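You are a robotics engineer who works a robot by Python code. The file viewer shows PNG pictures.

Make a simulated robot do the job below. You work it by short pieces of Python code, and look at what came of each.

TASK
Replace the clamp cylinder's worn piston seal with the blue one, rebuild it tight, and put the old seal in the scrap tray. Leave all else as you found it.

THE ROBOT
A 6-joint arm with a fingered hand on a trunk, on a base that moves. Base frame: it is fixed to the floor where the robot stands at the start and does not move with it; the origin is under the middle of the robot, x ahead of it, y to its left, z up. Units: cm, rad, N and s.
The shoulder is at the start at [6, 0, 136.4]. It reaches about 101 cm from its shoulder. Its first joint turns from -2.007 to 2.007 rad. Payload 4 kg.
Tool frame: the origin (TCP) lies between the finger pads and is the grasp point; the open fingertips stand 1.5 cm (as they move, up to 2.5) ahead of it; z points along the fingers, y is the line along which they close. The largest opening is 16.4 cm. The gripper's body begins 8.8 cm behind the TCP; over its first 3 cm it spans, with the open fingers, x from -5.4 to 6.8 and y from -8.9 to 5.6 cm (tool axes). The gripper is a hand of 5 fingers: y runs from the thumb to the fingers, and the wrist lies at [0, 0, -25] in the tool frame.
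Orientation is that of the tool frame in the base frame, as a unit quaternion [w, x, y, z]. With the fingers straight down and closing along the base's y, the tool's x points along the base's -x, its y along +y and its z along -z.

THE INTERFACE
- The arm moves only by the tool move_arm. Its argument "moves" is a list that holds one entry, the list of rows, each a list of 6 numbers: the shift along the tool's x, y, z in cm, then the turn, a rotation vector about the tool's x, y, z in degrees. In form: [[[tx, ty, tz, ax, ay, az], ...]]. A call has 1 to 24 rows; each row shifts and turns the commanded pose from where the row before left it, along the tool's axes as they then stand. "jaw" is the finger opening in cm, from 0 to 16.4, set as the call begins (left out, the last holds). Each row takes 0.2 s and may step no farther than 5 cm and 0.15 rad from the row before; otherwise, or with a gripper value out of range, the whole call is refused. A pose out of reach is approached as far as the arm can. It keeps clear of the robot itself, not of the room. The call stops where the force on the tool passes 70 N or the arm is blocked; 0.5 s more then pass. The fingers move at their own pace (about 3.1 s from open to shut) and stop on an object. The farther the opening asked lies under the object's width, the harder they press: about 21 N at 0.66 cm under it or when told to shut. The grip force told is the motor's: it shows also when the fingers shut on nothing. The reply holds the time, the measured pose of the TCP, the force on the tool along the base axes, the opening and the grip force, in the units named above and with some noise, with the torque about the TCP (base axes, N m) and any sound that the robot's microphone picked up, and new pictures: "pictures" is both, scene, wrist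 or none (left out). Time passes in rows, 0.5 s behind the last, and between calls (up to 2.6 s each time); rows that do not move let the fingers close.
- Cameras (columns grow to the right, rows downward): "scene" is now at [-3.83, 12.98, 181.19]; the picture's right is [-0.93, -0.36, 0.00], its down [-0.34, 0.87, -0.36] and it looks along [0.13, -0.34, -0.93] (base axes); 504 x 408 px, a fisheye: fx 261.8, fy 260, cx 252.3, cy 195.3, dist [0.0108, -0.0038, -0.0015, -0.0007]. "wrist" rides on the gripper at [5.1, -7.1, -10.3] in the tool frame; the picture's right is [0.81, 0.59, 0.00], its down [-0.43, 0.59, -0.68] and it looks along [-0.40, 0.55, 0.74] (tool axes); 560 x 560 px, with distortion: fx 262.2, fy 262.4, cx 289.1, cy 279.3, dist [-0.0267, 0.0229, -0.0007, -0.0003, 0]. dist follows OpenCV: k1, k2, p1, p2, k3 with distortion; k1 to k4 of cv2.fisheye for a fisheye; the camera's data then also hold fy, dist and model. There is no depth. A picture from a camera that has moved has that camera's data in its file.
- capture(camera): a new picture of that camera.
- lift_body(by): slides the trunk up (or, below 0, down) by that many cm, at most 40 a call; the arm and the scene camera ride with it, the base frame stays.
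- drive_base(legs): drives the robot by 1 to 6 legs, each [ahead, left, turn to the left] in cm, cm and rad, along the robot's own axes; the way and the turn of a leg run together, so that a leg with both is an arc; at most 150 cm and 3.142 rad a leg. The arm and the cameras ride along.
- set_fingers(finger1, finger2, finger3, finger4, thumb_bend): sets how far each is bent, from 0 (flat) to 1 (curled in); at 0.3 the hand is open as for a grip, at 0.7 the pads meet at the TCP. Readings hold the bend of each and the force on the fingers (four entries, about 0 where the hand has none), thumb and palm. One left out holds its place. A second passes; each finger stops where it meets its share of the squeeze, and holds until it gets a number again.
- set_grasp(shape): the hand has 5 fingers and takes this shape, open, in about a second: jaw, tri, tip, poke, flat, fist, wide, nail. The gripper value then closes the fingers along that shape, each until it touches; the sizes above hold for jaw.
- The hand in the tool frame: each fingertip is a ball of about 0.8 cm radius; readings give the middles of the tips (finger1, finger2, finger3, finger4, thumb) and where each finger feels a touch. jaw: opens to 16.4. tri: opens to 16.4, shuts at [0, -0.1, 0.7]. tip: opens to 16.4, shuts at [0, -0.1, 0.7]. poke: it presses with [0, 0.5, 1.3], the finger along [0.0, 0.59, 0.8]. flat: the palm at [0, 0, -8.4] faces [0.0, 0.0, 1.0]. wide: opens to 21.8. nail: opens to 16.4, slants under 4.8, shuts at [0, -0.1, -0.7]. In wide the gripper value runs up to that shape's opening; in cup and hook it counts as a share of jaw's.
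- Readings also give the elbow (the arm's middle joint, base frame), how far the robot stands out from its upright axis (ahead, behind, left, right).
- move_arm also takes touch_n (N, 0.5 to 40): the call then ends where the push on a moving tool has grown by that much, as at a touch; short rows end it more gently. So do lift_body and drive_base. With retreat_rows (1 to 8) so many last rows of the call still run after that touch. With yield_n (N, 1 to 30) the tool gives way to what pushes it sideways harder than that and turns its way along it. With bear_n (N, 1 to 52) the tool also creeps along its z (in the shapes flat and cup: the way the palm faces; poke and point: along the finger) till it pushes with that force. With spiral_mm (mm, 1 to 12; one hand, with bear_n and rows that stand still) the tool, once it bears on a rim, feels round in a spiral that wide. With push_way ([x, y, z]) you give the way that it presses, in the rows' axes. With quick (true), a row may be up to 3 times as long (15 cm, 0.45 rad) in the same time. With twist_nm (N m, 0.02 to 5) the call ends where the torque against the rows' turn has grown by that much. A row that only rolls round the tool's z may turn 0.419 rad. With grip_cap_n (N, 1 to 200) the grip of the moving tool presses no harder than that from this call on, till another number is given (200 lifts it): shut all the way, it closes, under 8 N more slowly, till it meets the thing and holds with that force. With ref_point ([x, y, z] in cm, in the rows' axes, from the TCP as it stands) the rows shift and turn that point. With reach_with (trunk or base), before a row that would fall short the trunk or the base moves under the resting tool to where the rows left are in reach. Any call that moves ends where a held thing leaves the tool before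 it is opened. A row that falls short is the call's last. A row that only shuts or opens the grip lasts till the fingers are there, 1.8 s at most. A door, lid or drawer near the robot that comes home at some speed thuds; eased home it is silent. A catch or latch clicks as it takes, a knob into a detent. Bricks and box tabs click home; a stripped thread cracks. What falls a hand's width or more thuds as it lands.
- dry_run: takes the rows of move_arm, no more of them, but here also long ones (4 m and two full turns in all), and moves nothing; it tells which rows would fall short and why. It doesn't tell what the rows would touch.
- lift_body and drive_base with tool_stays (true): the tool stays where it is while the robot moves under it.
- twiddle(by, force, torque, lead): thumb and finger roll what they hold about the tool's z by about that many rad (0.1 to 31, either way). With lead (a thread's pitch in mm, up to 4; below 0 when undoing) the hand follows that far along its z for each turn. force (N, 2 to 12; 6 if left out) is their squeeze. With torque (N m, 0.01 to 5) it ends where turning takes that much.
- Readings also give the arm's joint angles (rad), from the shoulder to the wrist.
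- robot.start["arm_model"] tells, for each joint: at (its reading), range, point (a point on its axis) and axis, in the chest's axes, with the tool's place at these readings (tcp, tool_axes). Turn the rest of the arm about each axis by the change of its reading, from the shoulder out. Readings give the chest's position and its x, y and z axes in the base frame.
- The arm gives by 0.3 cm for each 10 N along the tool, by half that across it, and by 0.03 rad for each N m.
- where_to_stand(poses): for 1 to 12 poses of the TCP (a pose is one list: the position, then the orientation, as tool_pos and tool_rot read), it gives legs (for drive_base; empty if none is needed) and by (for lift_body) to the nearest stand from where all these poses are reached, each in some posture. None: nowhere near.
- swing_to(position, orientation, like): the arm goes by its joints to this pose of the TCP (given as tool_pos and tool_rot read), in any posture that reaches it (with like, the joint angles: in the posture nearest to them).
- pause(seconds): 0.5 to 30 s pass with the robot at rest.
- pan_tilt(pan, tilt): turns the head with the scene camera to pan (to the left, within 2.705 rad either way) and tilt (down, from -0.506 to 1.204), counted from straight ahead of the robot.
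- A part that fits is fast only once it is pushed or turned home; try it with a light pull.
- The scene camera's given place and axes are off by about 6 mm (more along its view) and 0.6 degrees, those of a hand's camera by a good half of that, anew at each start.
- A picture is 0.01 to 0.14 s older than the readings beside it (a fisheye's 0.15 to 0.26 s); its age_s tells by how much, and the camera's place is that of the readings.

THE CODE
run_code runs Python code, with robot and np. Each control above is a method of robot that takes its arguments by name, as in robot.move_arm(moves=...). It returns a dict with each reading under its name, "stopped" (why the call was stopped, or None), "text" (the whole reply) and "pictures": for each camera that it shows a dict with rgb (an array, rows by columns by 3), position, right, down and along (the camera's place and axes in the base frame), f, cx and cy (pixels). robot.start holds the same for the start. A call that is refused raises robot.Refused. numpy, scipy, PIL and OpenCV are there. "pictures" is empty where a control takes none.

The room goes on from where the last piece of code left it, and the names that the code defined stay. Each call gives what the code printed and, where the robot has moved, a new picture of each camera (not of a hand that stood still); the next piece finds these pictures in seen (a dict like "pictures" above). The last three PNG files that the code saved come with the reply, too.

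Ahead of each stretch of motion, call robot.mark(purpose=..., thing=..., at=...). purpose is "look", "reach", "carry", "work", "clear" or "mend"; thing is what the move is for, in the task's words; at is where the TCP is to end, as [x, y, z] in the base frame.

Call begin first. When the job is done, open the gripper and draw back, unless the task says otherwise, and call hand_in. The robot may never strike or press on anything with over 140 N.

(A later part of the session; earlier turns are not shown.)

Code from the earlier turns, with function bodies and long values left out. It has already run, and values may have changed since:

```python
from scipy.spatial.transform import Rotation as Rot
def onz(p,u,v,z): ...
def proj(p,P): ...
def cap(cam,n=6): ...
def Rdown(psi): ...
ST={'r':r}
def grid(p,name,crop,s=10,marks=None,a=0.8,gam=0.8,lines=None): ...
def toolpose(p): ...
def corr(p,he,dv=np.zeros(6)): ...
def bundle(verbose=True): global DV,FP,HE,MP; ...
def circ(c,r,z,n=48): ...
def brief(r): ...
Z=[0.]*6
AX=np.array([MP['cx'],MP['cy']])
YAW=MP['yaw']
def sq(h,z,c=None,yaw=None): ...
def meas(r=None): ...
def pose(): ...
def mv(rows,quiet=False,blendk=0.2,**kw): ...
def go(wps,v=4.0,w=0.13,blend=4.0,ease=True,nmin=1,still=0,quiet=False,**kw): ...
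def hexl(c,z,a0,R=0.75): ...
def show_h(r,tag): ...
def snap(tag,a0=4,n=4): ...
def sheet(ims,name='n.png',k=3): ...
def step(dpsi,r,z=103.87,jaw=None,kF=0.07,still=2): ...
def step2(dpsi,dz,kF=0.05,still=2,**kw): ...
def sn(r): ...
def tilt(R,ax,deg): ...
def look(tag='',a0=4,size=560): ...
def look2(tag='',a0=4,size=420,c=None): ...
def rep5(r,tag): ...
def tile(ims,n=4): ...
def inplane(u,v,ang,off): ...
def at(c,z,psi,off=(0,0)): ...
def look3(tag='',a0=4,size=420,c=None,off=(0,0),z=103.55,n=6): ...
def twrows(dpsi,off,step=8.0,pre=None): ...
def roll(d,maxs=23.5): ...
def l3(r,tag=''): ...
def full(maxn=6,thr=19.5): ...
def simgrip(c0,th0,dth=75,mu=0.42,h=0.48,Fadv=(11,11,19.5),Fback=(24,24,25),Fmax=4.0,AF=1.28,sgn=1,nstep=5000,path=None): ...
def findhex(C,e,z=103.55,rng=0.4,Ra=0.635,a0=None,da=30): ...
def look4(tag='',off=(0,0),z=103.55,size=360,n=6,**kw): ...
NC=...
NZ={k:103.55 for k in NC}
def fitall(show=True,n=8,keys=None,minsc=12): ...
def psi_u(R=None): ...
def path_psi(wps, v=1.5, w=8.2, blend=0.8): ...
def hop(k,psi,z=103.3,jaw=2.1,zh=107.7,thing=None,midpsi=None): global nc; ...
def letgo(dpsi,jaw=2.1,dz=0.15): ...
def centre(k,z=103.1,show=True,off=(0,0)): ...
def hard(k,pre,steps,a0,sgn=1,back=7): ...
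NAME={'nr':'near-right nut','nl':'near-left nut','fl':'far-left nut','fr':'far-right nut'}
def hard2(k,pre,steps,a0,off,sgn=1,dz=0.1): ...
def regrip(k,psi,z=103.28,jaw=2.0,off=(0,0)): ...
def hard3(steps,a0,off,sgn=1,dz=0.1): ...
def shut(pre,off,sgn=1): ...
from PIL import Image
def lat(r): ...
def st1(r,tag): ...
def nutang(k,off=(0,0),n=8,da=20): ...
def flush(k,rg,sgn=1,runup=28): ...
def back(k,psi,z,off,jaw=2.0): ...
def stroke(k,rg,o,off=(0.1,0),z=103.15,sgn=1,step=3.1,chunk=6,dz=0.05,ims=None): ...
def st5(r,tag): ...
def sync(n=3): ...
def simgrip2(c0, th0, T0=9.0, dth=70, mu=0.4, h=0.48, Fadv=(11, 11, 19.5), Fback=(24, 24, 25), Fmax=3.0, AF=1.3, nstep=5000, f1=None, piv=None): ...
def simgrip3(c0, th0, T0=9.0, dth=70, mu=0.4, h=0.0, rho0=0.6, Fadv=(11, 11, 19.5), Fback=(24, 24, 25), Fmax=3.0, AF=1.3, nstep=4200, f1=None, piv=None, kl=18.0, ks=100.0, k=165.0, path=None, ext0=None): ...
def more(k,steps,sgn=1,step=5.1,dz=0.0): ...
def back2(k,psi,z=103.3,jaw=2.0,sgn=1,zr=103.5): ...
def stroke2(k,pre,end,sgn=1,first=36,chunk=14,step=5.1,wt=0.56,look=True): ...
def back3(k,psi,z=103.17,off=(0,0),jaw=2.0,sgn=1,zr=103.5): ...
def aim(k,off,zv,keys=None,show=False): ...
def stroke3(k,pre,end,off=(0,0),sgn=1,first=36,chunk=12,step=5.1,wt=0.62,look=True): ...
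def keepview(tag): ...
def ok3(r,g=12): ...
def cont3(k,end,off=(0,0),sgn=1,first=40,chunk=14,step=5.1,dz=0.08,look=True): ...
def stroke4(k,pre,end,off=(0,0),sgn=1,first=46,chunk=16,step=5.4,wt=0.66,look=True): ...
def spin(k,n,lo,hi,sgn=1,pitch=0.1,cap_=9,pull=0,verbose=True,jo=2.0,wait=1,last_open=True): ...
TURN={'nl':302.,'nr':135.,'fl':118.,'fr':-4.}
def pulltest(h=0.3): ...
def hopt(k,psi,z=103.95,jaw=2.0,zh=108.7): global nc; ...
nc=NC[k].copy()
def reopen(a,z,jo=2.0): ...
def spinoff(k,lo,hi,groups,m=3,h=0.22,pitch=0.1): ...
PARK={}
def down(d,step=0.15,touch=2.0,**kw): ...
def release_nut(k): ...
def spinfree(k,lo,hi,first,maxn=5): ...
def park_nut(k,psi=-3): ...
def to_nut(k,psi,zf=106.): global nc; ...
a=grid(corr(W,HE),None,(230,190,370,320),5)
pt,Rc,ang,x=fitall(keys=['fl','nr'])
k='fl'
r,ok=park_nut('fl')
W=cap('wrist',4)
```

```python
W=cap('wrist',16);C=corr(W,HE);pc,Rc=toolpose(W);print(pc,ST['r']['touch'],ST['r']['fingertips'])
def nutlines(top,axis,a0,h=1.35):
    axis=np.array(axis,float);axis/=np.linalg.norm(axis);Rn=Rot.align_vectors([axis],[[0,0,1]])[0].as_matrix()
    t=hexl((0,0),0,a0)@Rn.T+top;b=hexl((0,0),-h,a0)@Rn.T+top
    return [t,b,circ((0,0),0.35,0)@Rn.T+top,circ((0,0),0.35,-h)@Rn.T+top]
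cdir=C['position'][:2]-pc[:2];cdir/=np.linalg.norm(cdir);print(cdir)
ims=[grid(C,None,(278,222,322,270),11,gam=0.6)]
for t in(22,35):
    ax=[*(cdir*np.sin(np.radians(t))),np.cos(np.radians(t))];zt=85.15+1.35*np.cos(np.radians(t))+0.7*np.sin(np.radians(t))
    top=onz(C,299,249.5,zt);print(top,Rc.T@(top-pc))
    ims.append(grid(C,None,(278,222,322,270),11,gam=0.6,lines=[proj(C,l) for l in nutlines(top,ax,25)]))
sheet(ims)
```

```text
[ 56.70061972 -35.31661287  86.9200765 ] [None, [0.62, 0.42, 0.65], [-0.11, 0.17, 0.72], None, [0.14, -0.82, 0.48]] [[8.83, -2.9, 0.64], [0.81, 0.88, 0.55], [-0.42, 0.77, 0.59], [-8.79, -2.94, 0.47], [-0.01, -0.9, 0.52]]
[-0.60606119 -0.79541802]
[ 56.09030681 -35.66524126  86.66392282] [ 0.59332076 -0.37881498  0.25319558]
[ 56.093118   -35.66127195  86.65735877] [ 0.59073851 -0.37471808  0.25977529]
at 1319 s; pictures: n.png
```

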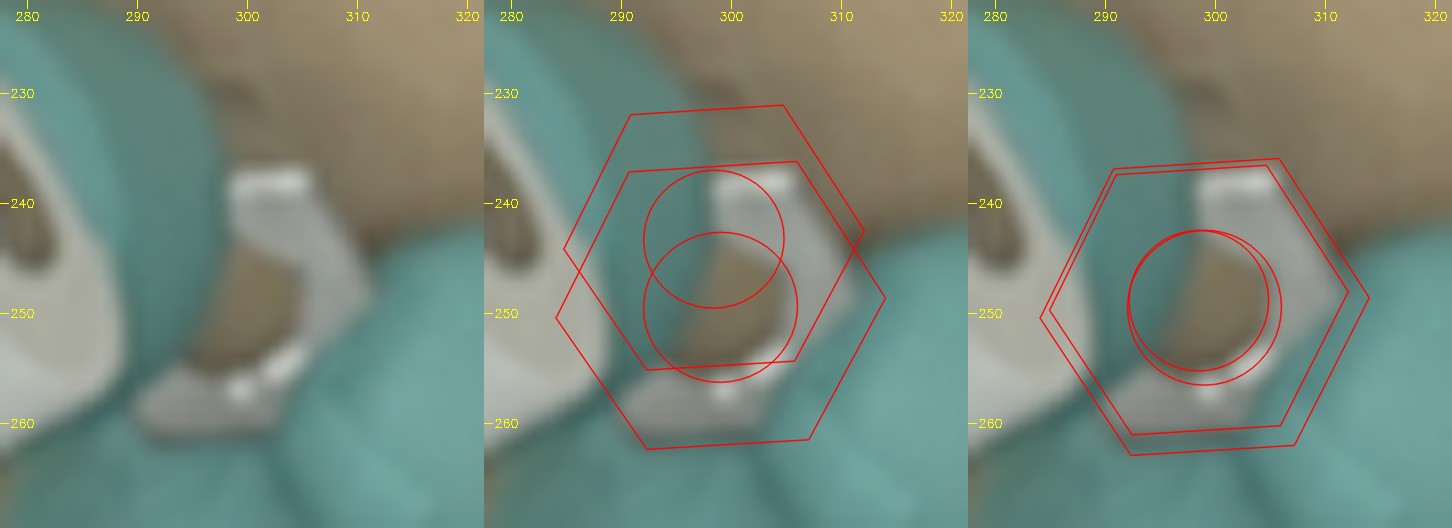

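```python
W=release_nut('fl');a=grid(corr(W,HE),None,(220,190,360,320),5)
r=to_nut('nr',-181);brief(r)
pt,Rc,ang,x=fitall(keys=['nr']);print(pt.round(2),x.round(2),ang)
Image.fromarray(a).save('a.png')
```

```text
t 1327.1 p [54.78, -21.38, 105.83] psi 179.1 F [-0.4, -0.1, -0.3] M [-0.01, -0.03, -0.02] w 1.97 gf 0.1 ff [0.0, 0.0, 0.0, 0.1, 0.0, 0.1] 
   >> stops so far: 3, the hardest at 118 N
[ 54.85 -21.47 105.75] [0.02 0.04 0.  ] {'nr': 42}
at 1327 s; pictures: scene, wrist, n.png, a.png
```

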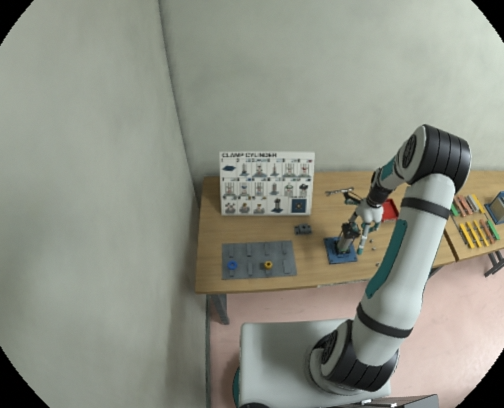

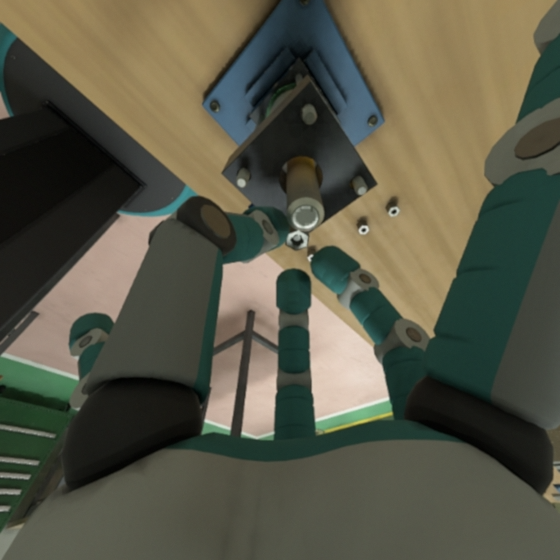

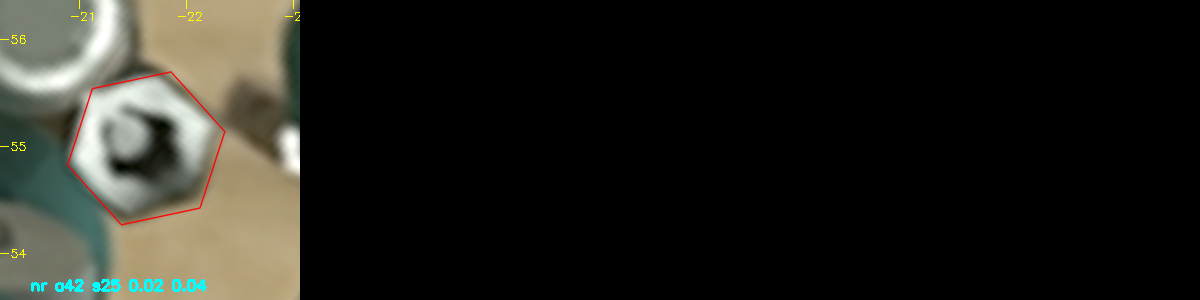

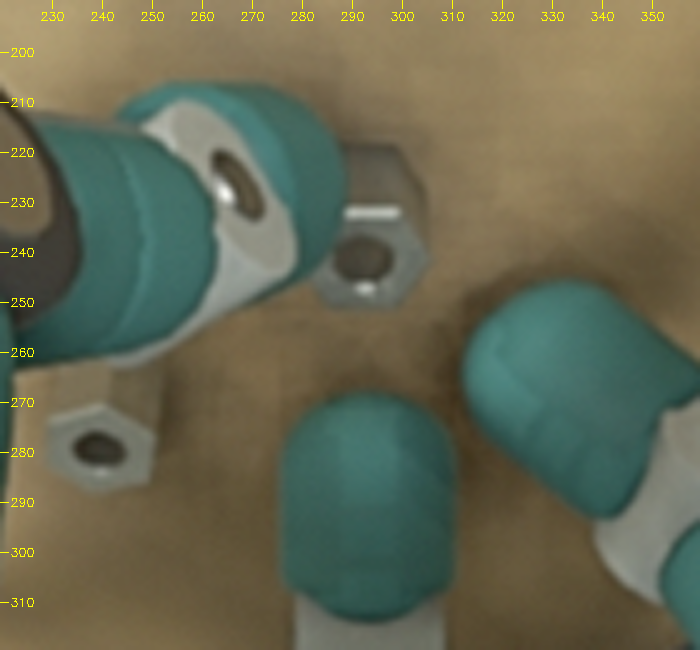

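```python
def spinoff(k,lo,hi,groups,m=3,h=0.22,pitch=0.1,dz=0.25):
    for g in range(groups):
        z=NZ[k]+dz
        reopen(lo,z)
        r,ok=spin(k,m,lo,hi,last_open=False,verbose=False)
        if not ok: return 'check'
        TURN[k]+=68*m;NZ[k]+=68*m/360*pitch
        st1(r,'g%d %.0f'%(g,TURN[k]))
        r,F=pulltest(h)
        if F>-1.2: return 'free?'
    return 'on'
k='nr';ST['rng']=(-181,-106)
r=go([at(nc+[0.03,-0.03],104.05,-181)],v=0.8,quiet=True,touch_n=4);st1(r,'down')
r,ok=spin(k,7,-181,-106,last_open=False);print(ok)
if ok:
    TURN[k]+=7*66;NZ[k]+=7*66/3600
    print(spinfree(k,-181,-106,7),TURN)
W=cap('wrist',4);grid(corr(W,HE),'a.png',(200,170,400,330),5)
```

```text
down t1328 ps-181 z103.91 M0.02 Ft[0.3, 1.3, -0.8] w1.97 gf0.0 ff[0.0, 0.1, 0.1] lag[-1, 1] r[1.76, 1.86, 1.77] 
  s0 t1330 ps-106 z103.89 M0.01 Ft[0.5, 0.5, 0.4] w1.04 gf9.0 ff[5.2, 4.9, 7.2] lag[1, -2] r[1.21, 1.35, 1.18] 
  s1 t1335 ps-106 z103.93 M-0.01 Ft[0.2, 0.8, 0.2] w0.93 gf9.2 ff[6.1, 5.6, 8.2] lag[-4, 3] r[1.3, 1.29, 1.24] 
  s2 t1339 ps-106 z104.05 M-0.01 Ft[-0.2, 0.8, -0.3] w1.0 gf6.9 ff[6.6, 4.3, 7.6] lag[7, 4] r[1.31, 1.3, 1.23] 
  s3 t1344 ps-106 z103.93 M-0.05 Ft[-1.7, 0.5, 0.9] w0.74 gf8.9 ff[7.3, 4.6, 8.6] lag[5, -2] r[1.34, 1.1, 1.33] 
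  s4 t1348 ps-106 z104.15 M-0.03 Ft[-1.8, 0.5, 0.5] w0.95 gf5.7 ff[7.2, 4.0, 7.9] lag[4, 6] r[1.33, 1.25, 1.24] 
  s5 t1353 ps-106 z104.06 M0.02 Ft[0.9, -0.6, -0.9] w0.83 gf6.5 ff[5.6, 3.9, 8.1] lag[-1, 3] r[1.17, 1.26, 1.33] 
  s6 t1357 ps-106 z104.04 M-0.02 Ft[1.6, 1.5, -0.0] w1.12 gf9.4 ff[5.4, 5.6, 7.0] lag[3, -1] r[1.18, 1.21, 1.36] 
True
  g0 1413 t1389 ps-106 z104.07 M-0.03 Ft[1.3, -0.2, -0.8] w1.12 gf8.8 ff[4.9, 4.4, 7.9] lag[6, 2] r[1.3, 1.42, 1.21] 
  pull t1390 ps-106 z103.94 M-0.01 Ft[0.2, -0.0, 3.4] w1.12 gf8.8 ff[4.4, 4.3, 6.9] lag[-3, 2] r[1.37, 1.42, 1.21] 
   mean F [-0.34  1.47 -2.68] [None, [0.36, 0.72, 0.57], [-0.49, 0.68, 0.65], None, [-0.12, -0.75, 0.59]]
  g0 1481 t1394 ps-106 z104.21 M0.03 Ft[-0.1, 1.4, 0.4] w0.94 gf9.3 ff[6.3, 4.7, 8.5] lag[1, 7] r[1.33, 1.27, 1.13] 
  pull t1395 ps-106 z104.36 M0.01 Ft[0.3, -0.5, -0.0] w0.94 gf8.7 ff[6.4, 4.7, 8.5] lag[1, 7] r[1.33, 1.27, 1.13] 
   mean F [0.42 0.34 0.09] [None, [0.49, 0.61, 0.74], [-0.33, 0.69, 0.54], None, [0.14, -0.57, 0.74]]
free? {'nl': 1394.0, 'nr': 1481.0, 'fl': 1608.0, 'fr': 1415.0}
at 1395 s; pictures: scene, wrist, a.png
```

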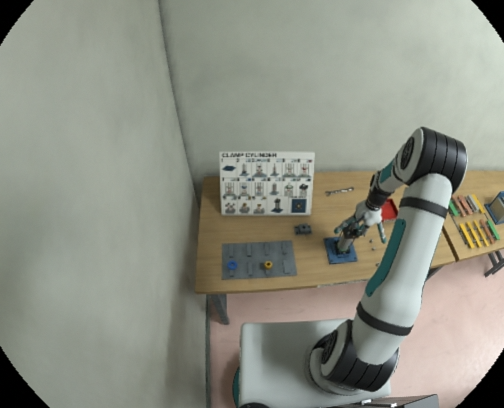

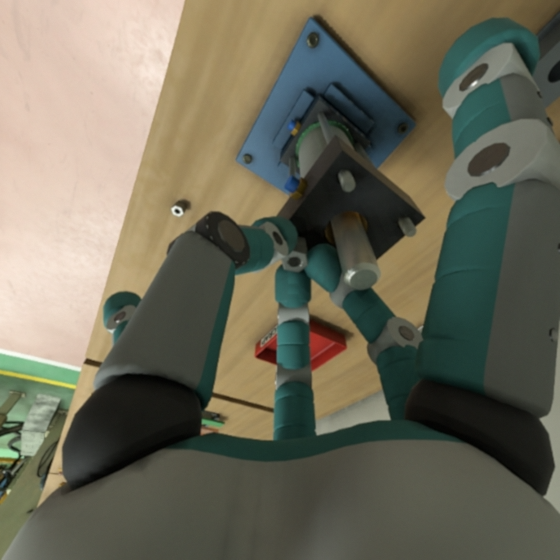

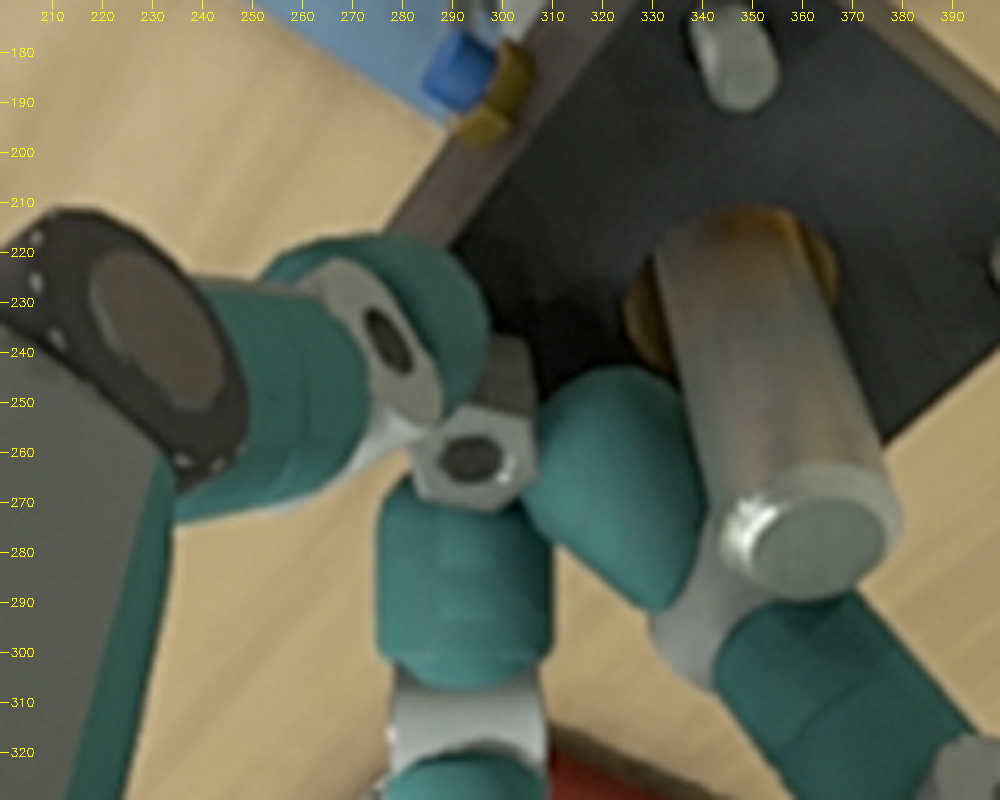

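```python
r,ok=park_nut('nr');print(ok)
W=cap('wrist',4);grid(corr(W,HE),'a.png',(220,170,380,320),5)
```

```text
lift t1396 ps-106 z106.08 M0.00 Ft[0.1, -0.5, 0.1] w0.94 gf8.8 ff[6.3, 4.7, 8.4] lag[1, 7] r[1.33, 1.27, 1.13] 
  over t1401 ps-3 z87.36 M0.00 Ft[0.6, 0.1, 0.5] w0.91 gf8.9 ff[6.5, 4.6, 8.6] lag[1, 1] r[1.33, 1.21, 1.13] 
  down t1403 ps-3 z86.62 M0.00 Ft[-0.0, -0.9, -0.6] w0.92 gf8.8 ff[6.4, 4.7, 9.0] lag[-2, 1] r[1.33, 1.21, 1.13] stopped in row 7: the force on the tool changed by as much as was asked; the commanded pose now lies on the row's line, as far along as the tool got
True
at 1403 s; pictures: scene, wrist, a.png
```

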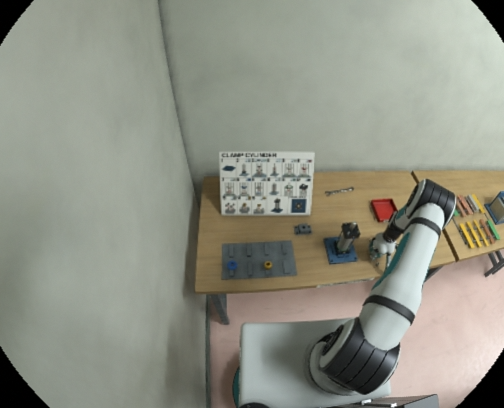

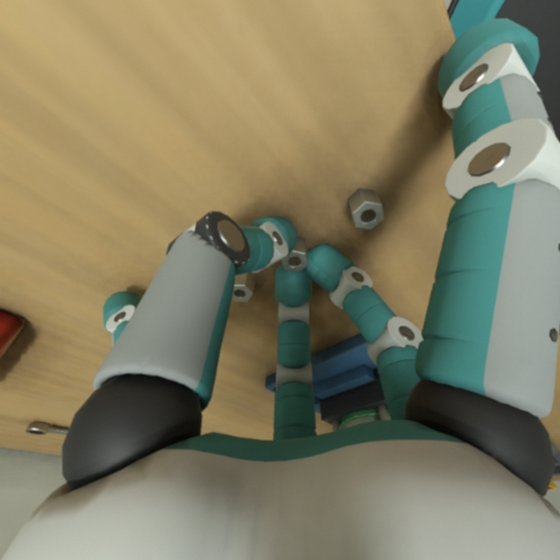

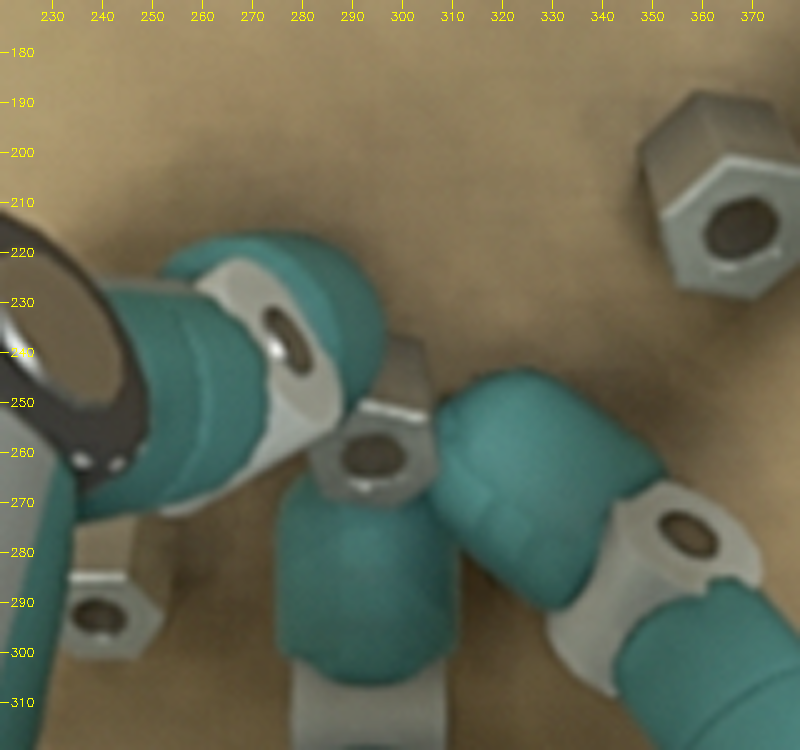

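```python
W=release_nut('nr');a=grid(corr(W,HE),None,(200,160,400,320),4)
Rc0=Rdown(YAW);offc=Rc0@np.array([0,0.33,0]);PC=np.array([AX[0],AX[1],101.9])+offc
robot.mark(purpose='reach',thing='front cap',at=PC.round(2).tolist())
p,R=pose()
r=go([((p[0],p[1],92),R)],v=2.5,ease=False,quiet=True)
r=go([((p[0]+0.5,p[1],106.5),Rdown(0)),((PC[0],PC[1]-1,108.3),Rc0),((PC[0],PC[1],105.6),Rc0)],v=3.2,blend=2.0,jaw=9.2,still=1)
W=cap('wrist',8);C=corr(W,HE);print(ST['r']['fingertips'])
L=[sq(2.93,102.2),sq(2.93,99.66),circ(AX,.8,106.3)]+[circ(NC[k],.25,103.45) for k in NC]
grid(C,'b.png',(210,150,370,320),7,lines=[proj(C,l) for l in L]);Image.fromarray(a).save('a.png')
```

```text
t 1409.3 p [57.07, -18.89, 105.62] psi 3.4 F [-0.8, -0.9, 0.4] M [0.04, -0.01, -0.02] w 9.16 gf 0.0 ff [0.1, 0.1, 0.0, 0.1, 0.1, 0.0] 
   >> stops so far: 3, the hardest at 118 N
[[11.3, -3.57, -0.94], [3.16, 4.26, 0.63], [-3.13, 4.36, 0.66], [-11.22, -3.68, -1.0], [-0.01, -5.44, 0.77]]
at 1409 s; pictures: scene, wrist, b.png, a.png
```

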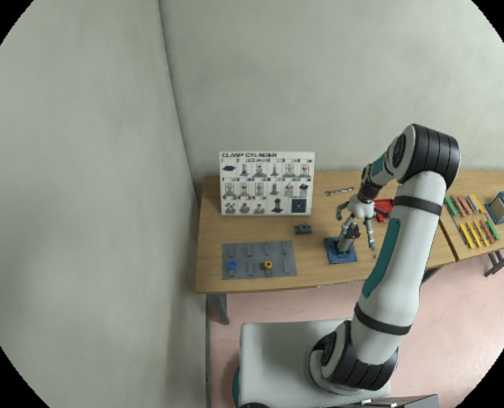

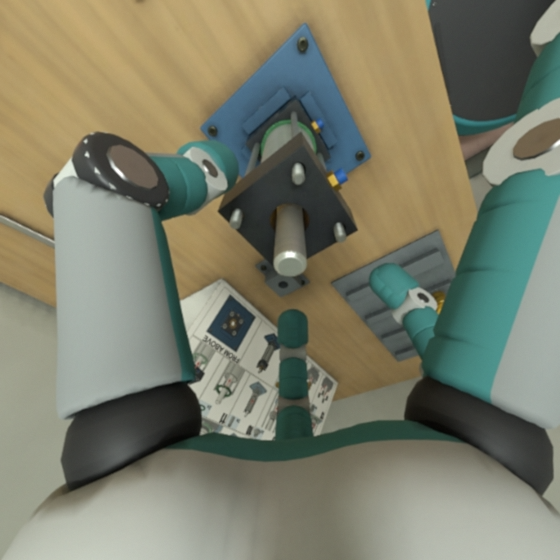

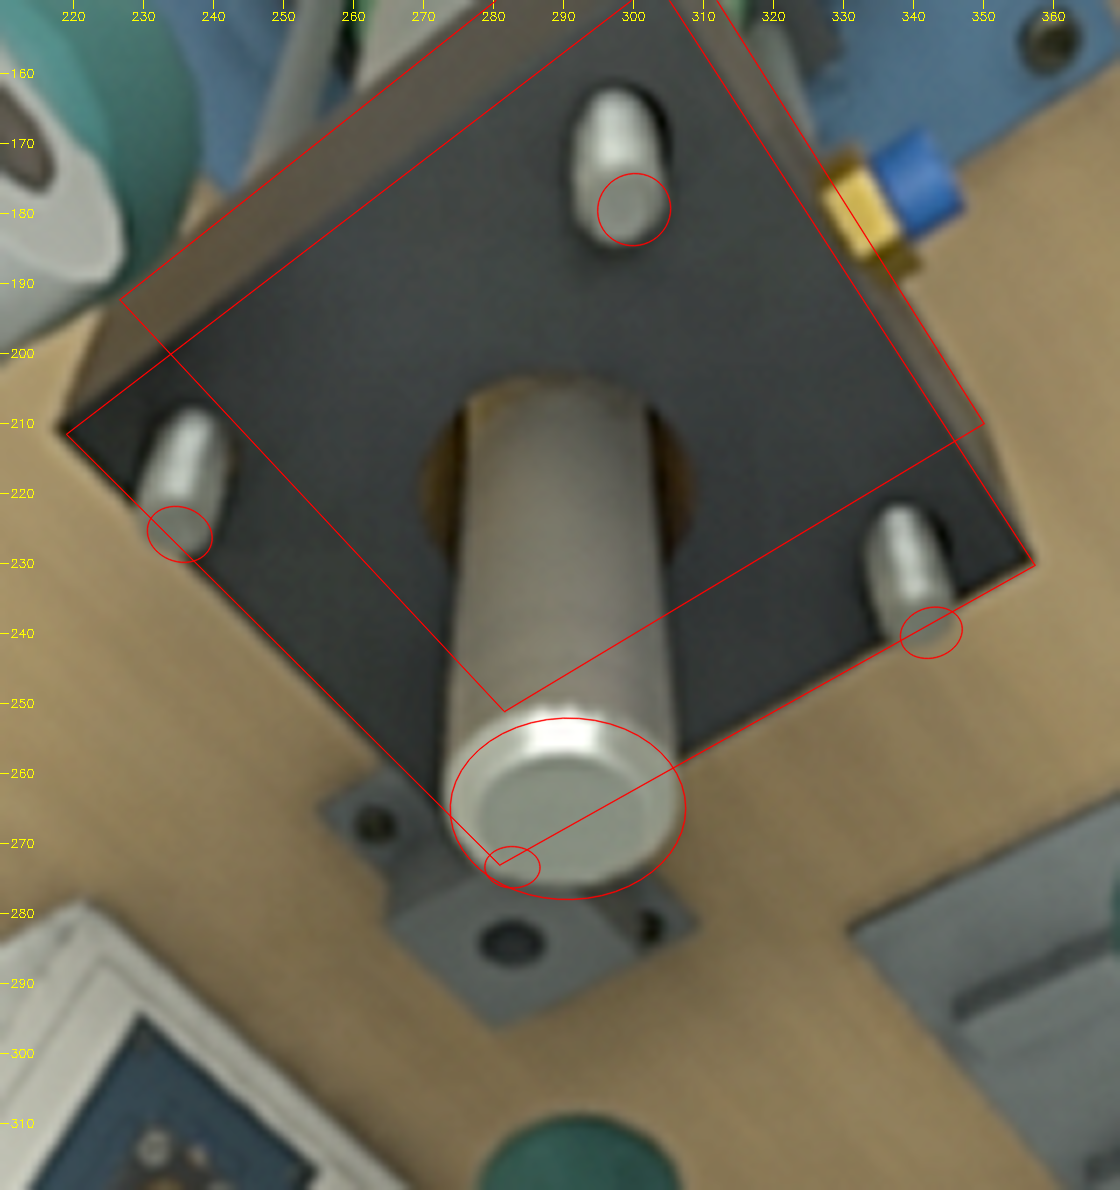

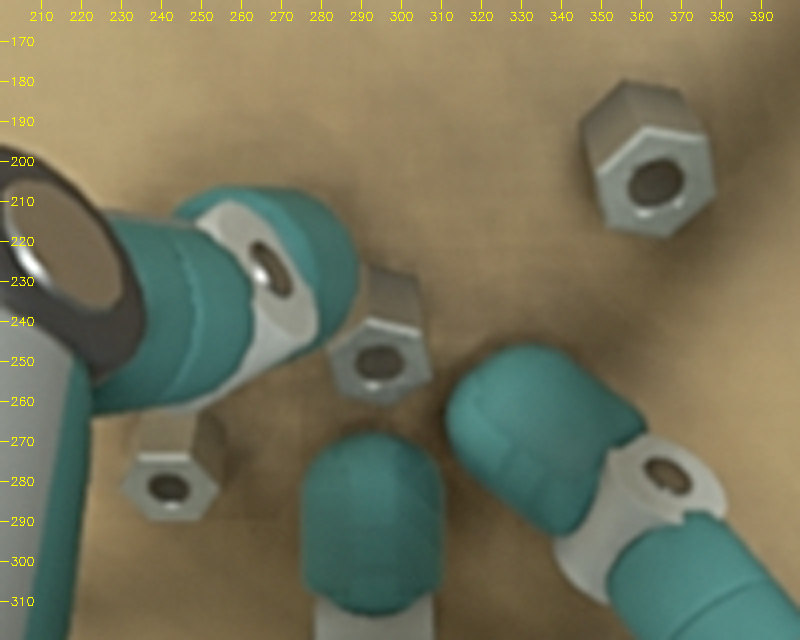

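```python
PC=np.array([AX[0]+0.05,AX[1],101.55])+offc
r=go([(PC,Rc0)],v=1.5,touch_n=4,quiet=True);brief(r)
robot.mark(purpose='reach',thing='front cap',at=PC.round(2).tolist())
r=mv([Z]*6,jaw=0.0,grip_cap_n=15);print(r['fingertips'],r['touch'])
r=full(thr=13.5);brief(r);print(r['fingertips'],r['touch'])
W=cap('wrist',8);C=corr(W,HE);WCAP0=W
grid(C,'b.png',(190,150,420,350),5,lines=[proj(C,l) for l in L])
```

```text
t 1411.4 p [57.0, -19.15, 101.42] psi 3.4 F [-0.3, -0.2, -0.1] M [0.0, -0.01, 0.0] w 9.16 gf 0.0 ff [0.0, 0.0, 0.1, 0.1, 0.0, 0.0] 
   >> stops so far: 3, the hardest at 118 N
t 1414.3 p [57.0, -19.13, 101.4] psi 3.4 F [0.01, -0.13, -0.01] M [0.02, -0.01, 0.01] w 6.34 gf 14.7 ff [0.0, 7.4, 8.1, 0.0, 15.3, 0.0] 
   >> stops so far: 3, the hardest at 118 N
[[9.0, -2.89, 0.4], [2.23, 3.23, 0.56], [-2.21, 3.2, 0.66], [-9.35, -3.08, 0.29], [0.08, -3.94, 0.58]] [None, [2.2, 2.59, 0.62], [-2.16, 2.59, 0.58], None, [0.02, -3.42, 0.58]]
t 1414.3 p [57.0, -19.13, 101.4] psi 3.4 F [0.01, -0.13, -0.01] M [0.02, -0.01, 0.01] w 6.34 gf 14.7 ff [0.0, 7.4, 8.1, 0.0, 15.3, 0.0] 
   >> stops so far: 3, the hardest at 118 N
[[9.0, -2.89, 0.4], [2.23, 3.23, 0.56], [-2.21, 3.2, 0.66], [-9.35, -3.08, 0.29], [0.08, -3.94, 0.58]] [None, [2.2, 2.59, 0.62], [-2.16, 2.59, 0.58], None, [0.02, -3.42, 0.58]]
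at 1414 s; pictures: scene, wrist, b.png
```

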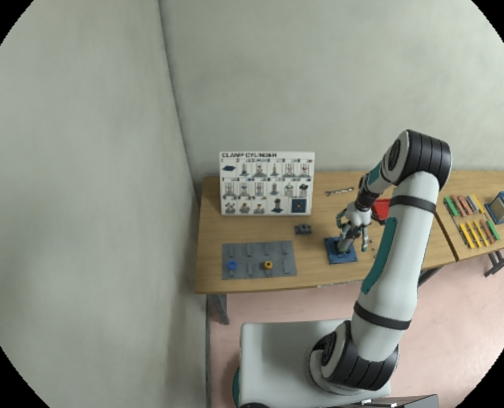

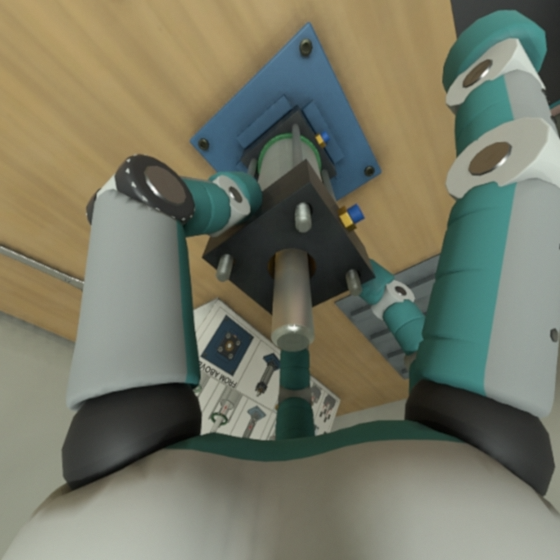

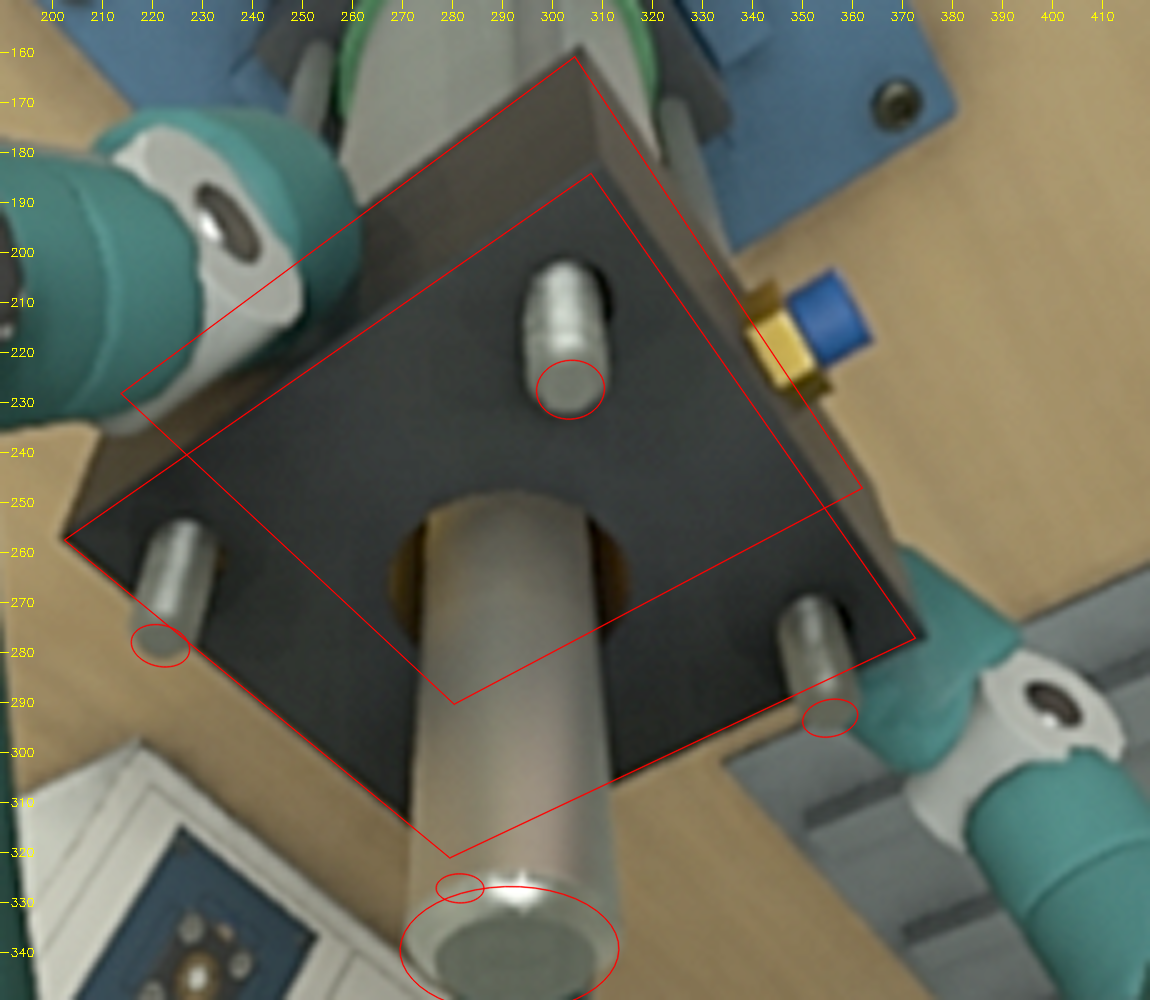

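```python
PCAP_ON=(pose()[0].copy(),meas()[0].copy(),psi_u())
robot.mark(purpose='carry',thing='front cap',at=[52,-47,87.5])
r=mv([[0,0,-0.15,0,0,0]]*3+[[0,0,-0.25,0,0,0]]*3+[Z]*2,touch_n=9);print(r['touch'])
W=cap('wrist',8);C=corr(W,HE)
grid(C,'b.png',(190,100,420,350),4,lines=[proj(C,l) for l in L])
```

```text
t 1416.3 p [56.94, -19.27, 102.74] psi 3.4 F [1.43, 1.57, -2.66] M [0.02, -0.01, 0.0] w 6.28 gf 14.6 ff [0.1, 8.6, 9.0, 0.0, 15.8, 0.0] 
   >> stops so far: 3, the hardest at 118 N
[None, [2.16, 2.59, 0.58], [-2.22, 2.6, 0.66], None, [-0.03, -3.41, 0.58]]
at 1416 s; pictures: scene, wrist, b.png
```

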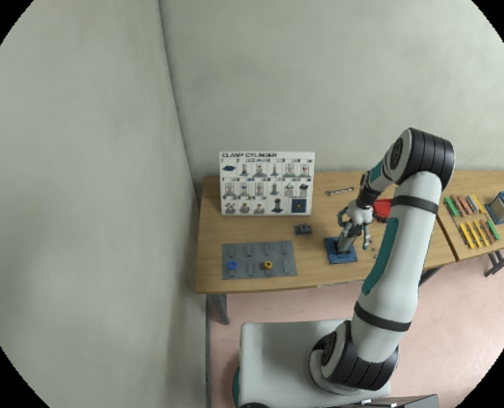

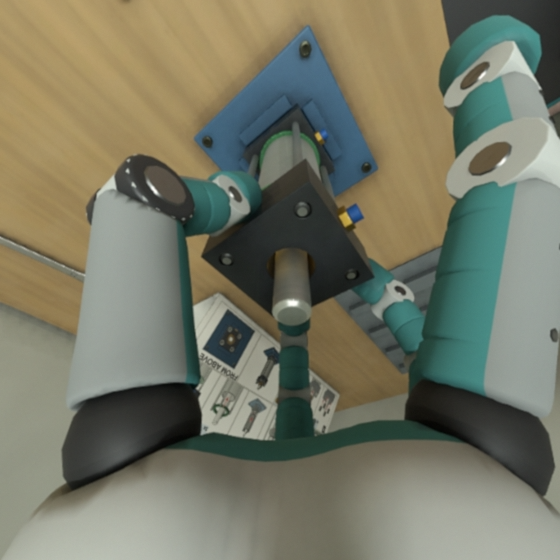

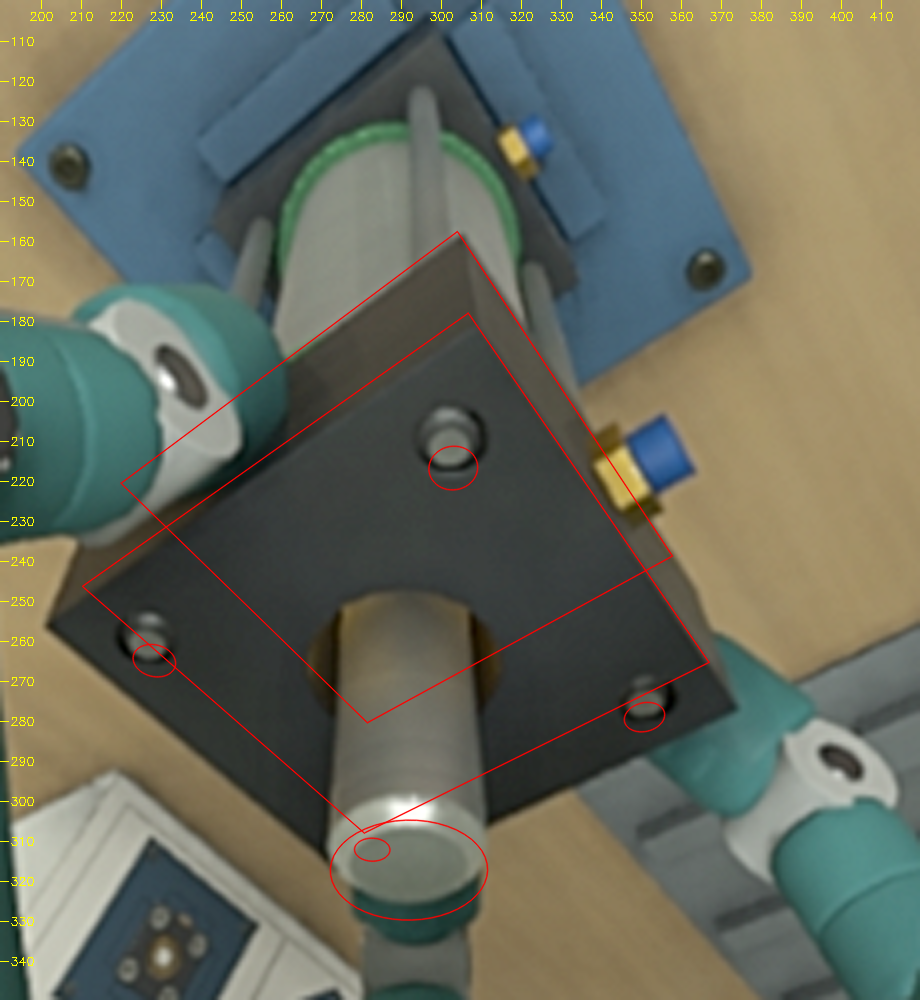

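```python
p,R=pose()
d=R.T@np.array([0.07,0.12,0.4])
r=mv([[*d,0,0,0]]+[[0,0,-0.5,0,0,0]]*5,touch_n=5,blendk=0)
if not r['stopped']:
    r=mv([[0,0,-0.8,0,0,0]]*6,touch_n=5,blendk=0)
print(r['touch'])
W=cap('wrist',8);C=corr(W,HE)
grid(C,'b.png',(190,100,420,350),4)
S=cap('scene',6);grid(S,'a.png',(315,195,385,270),12)
```

```text
t 1417.9 p [57.06, -19.2, 105.56] psi 3.4 F [-0.7, -0.1, -2.6] M [0.0, 0.04, -0.02] w 6.3 gf 14.7 ff [0.1, 8.1, 8.9, 0.0, 17.0, 0.0] 
   >> stops so far: 3, the hardest at 118 N
t 1420.2 p [56.93, -19.16, 110.55] psi 3.4 F [0.0, -0.1, -2.1] M [0.0, 0.05, 0.01] w 6.31 gf 15.2 ff [0.0, 8.4, 9.0, 0.0, 17.5, 0.0] 
   >> stops so far: 3, the hardest at 118 N
[None, [2.31, 2.61, 0.67], [-2.17, 2.47, 0.55], None, [-0.03, -3.51, 0.68]]
at 1420 s; pictures: scene, wrist, b.png, a.png
```

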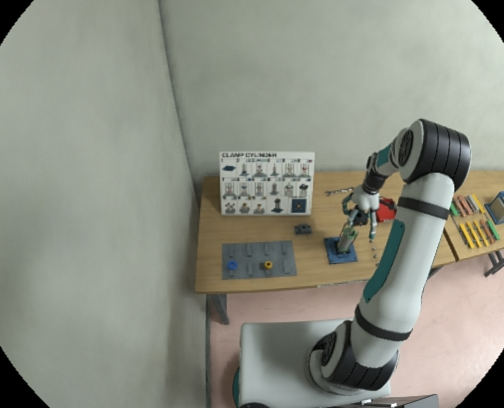

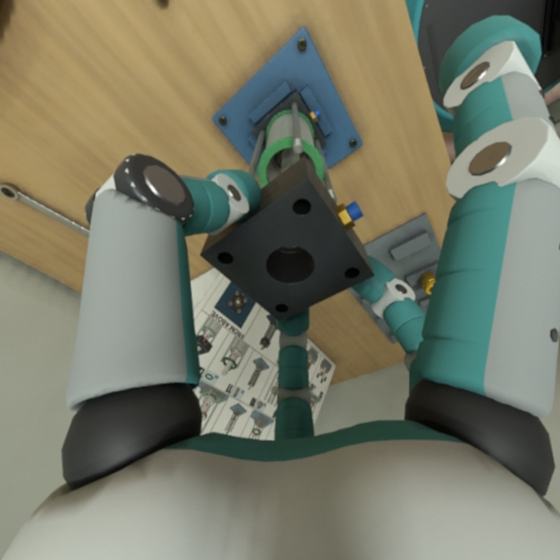

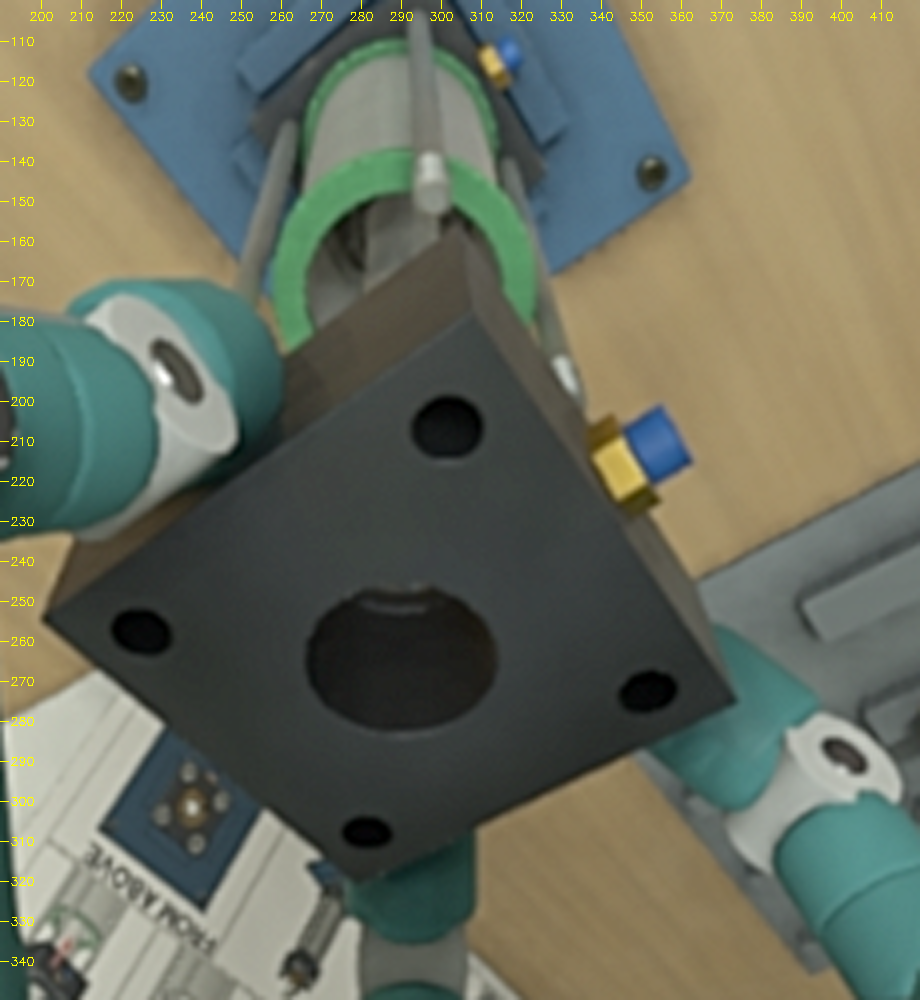

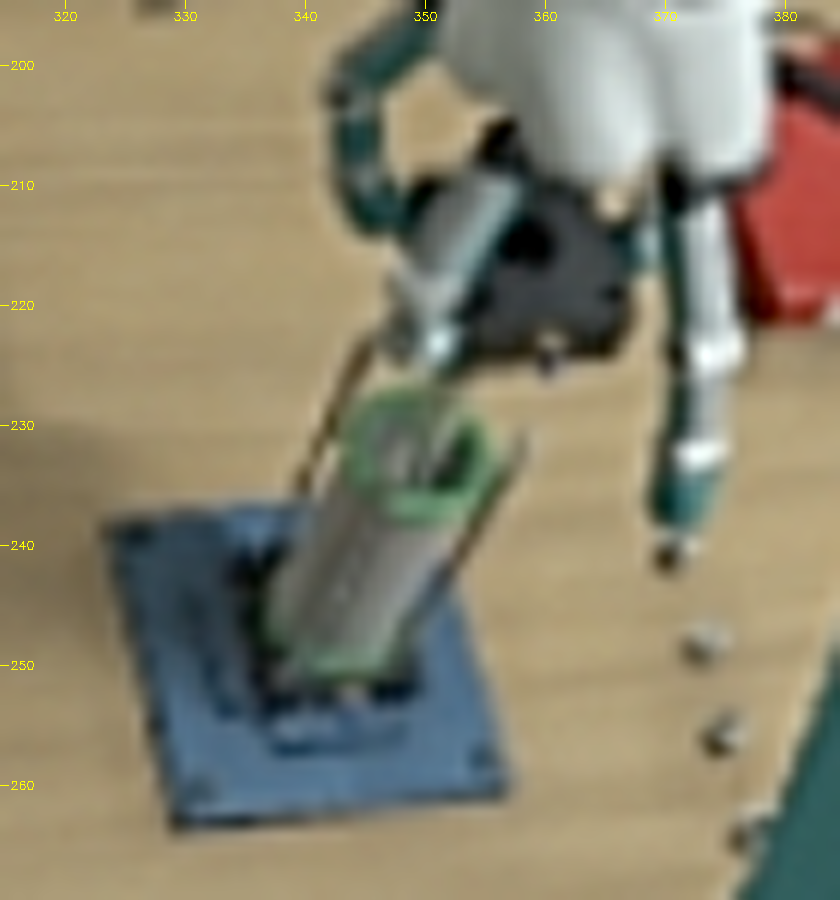

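```python
WCAP1=W
p,R=pose()
r=go([((p[0],p[1]-2,111.3),R),((53,-44,110),R),((53,-47,100),R),((53,-47,88.6),R)],v=4.0,blend=4)
r=down(2.4,step=0.2,touch=2.5);brief(r);print(r['touch'])
W=cap('wrist',8);C=corr(W,HE)
grid(C,'b.png',(190,120,420,350),4)
```

```text
t 1423.8 p [52.91, -47.1, 88.64] psi 3.4 F [0.2, 0.2, -2.0] M [0.03, 0.0, 0.01] w 6.2 gf 14.8 ff [0.0, 8.6, 9.1, 0.1, 17.4, 0.0] 
   >> stops so far: 3, the hardest at 118 N
t 1425.9 p [52.91, -47.04, 87.5] psi 3.4 F [-0.6, 0.1, -0.2] M [-0.02, 0.02, -0.03] w 6.25 gf 15.1 ff [0.0, 8.4, 9.6, 0.0, 18.0, 0.0] STOP stopped in row 8: the force on the tool changed by as much as was asked; the commanded pose now lies on the ro
   >> stops so far: 3, the hardest at 118 N
[None, [2.38, 2.56, 0.56], [-2.33, 2.5, 0.6], None, [0.0, -3.53, 0.78]]
at 1426 s; pictures: scene, wrist, b.png
```

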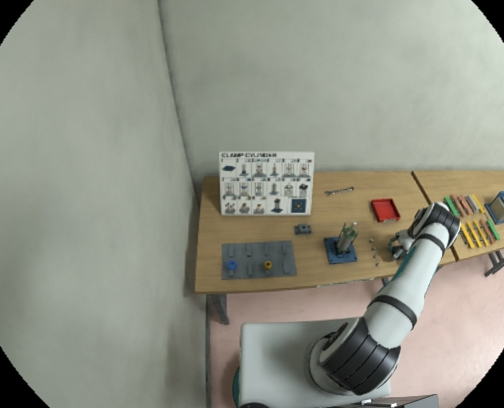

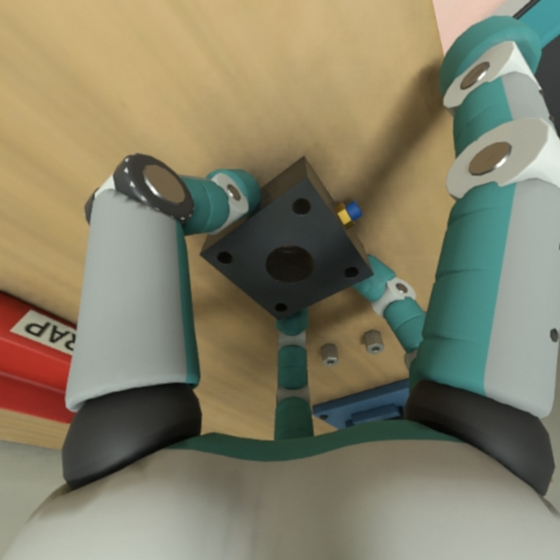

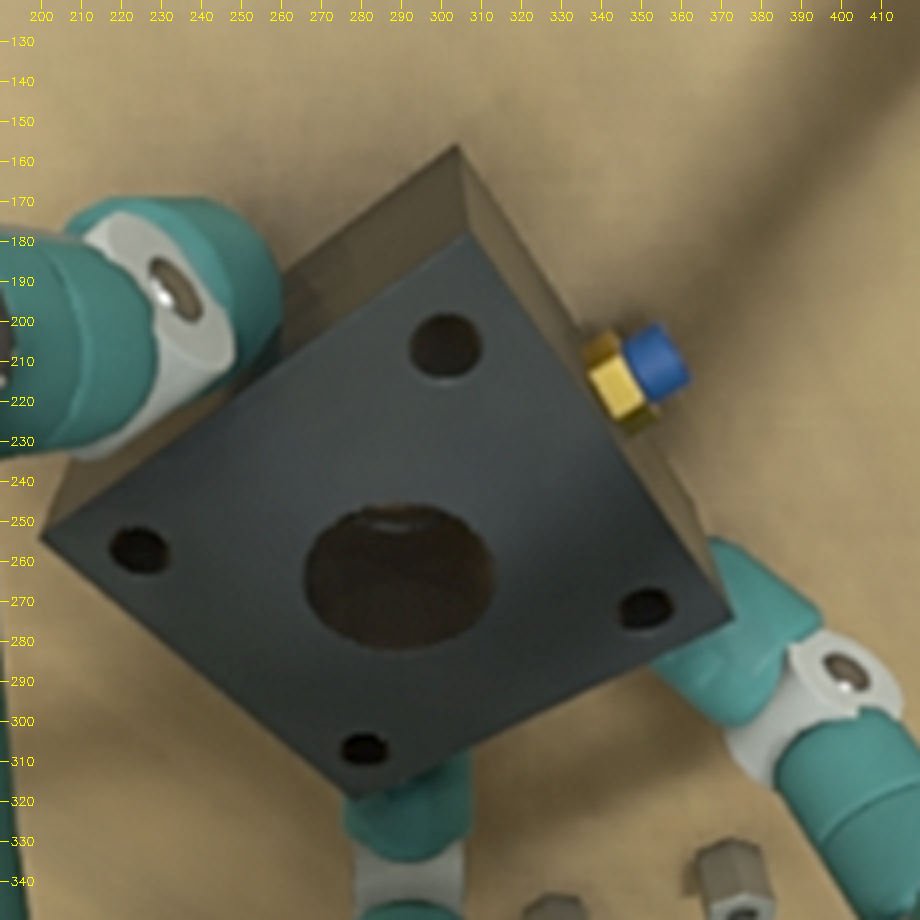

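```python
p,R=meas();PARK['cap']=dict(p=p.copy(),psi=psi_u(),cmd=pose()[0].copy(),Wg=W)
robot.mark(purpose='clear',thing='front cap',at=[float(p[0]),float(p[1]),90.0])
r=mv([Z,Z,Z,[0,0,-0.5,0,0,0],[0,0,-1.5,0,0,0]],jaw=9.0,blendk=0)
W=cap('wrist',8);PARK['cap']['W']=W;grid(corr(W,HE),'b.png',(190,120,420,350),3)
import os,glob
print([(f,os.path.getsize(f)) for f in glob.glob('*.png')])
out=[]
for k,v in list(globals().items()):
    if isinstance(v,dict) and 'rgb' in v and v.get('model')=='radial':
        c=np.array([85,13,92.]);d=c-np.array(v['position']);out.append((round(float(np.linalg.norm(d)),1),k,np.array(v['position']).round(0).tolist(),round(float(d@np.array(v['along'])/np.linalg.norm(d)),2)))
print(sorted(out)[:12])
```

```text
t 1428.4 p [52.92, -47.1, 89.63] psi 3.4 F [1.8, 0.0, 0.5] M [0.03, -0.01, -0.01] w 8.92 gf 0.1 ff [0.1, 0.0, 0.1, 0.1, 0.1, 0.0] 
   >> stops so far: 3, the hardest at 118 N
[('a.png', 422287), ('c.png', 809698), ('s.png', 842034), ('w.png', 654746), ('n.png', 90171), ('n2.png', 657446), ('card.png', 489945), ('wr.png', 849556), ('w1.png', 686892), ('b.png', 348923), ('nuts.png', 1430929)]
[(34.2, 'W1', [62.0, 15.0, 118.0], 0.91), (44.2, 'C10', [42.0, 17.0, 103.0], 0.77), (44.2, 'C2', [53.0, 1.0, 120.0], 0.93), (44.2, 'W2', [52.0, 1.0, 119.0], 0.93), (44.3, 'W10', [42.0, 17.0, 103.0], 0.77), (44.5, 'C11', [43.0, 17.0, 105.0], 0.8), (44.6, 'W11', [43.0, 18.0, 105.0], 0.8), (45.6, 'Wa', [53.0, -9.0, 116.0], 0.52), (47.2, 'Cref', [56.0, -13.0, 119.0], -0.03), (51.7, 'P', [46.0, -14.0, 113.0], 0.8), (52.0, 'Cb', [51.0, -20.0, 114.0], 0.7), (52.1, 'Cc', [51.0, -20.0, 114.0], 0.7)]
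at 1428 s; pictures: scene, wrist, b.png
```

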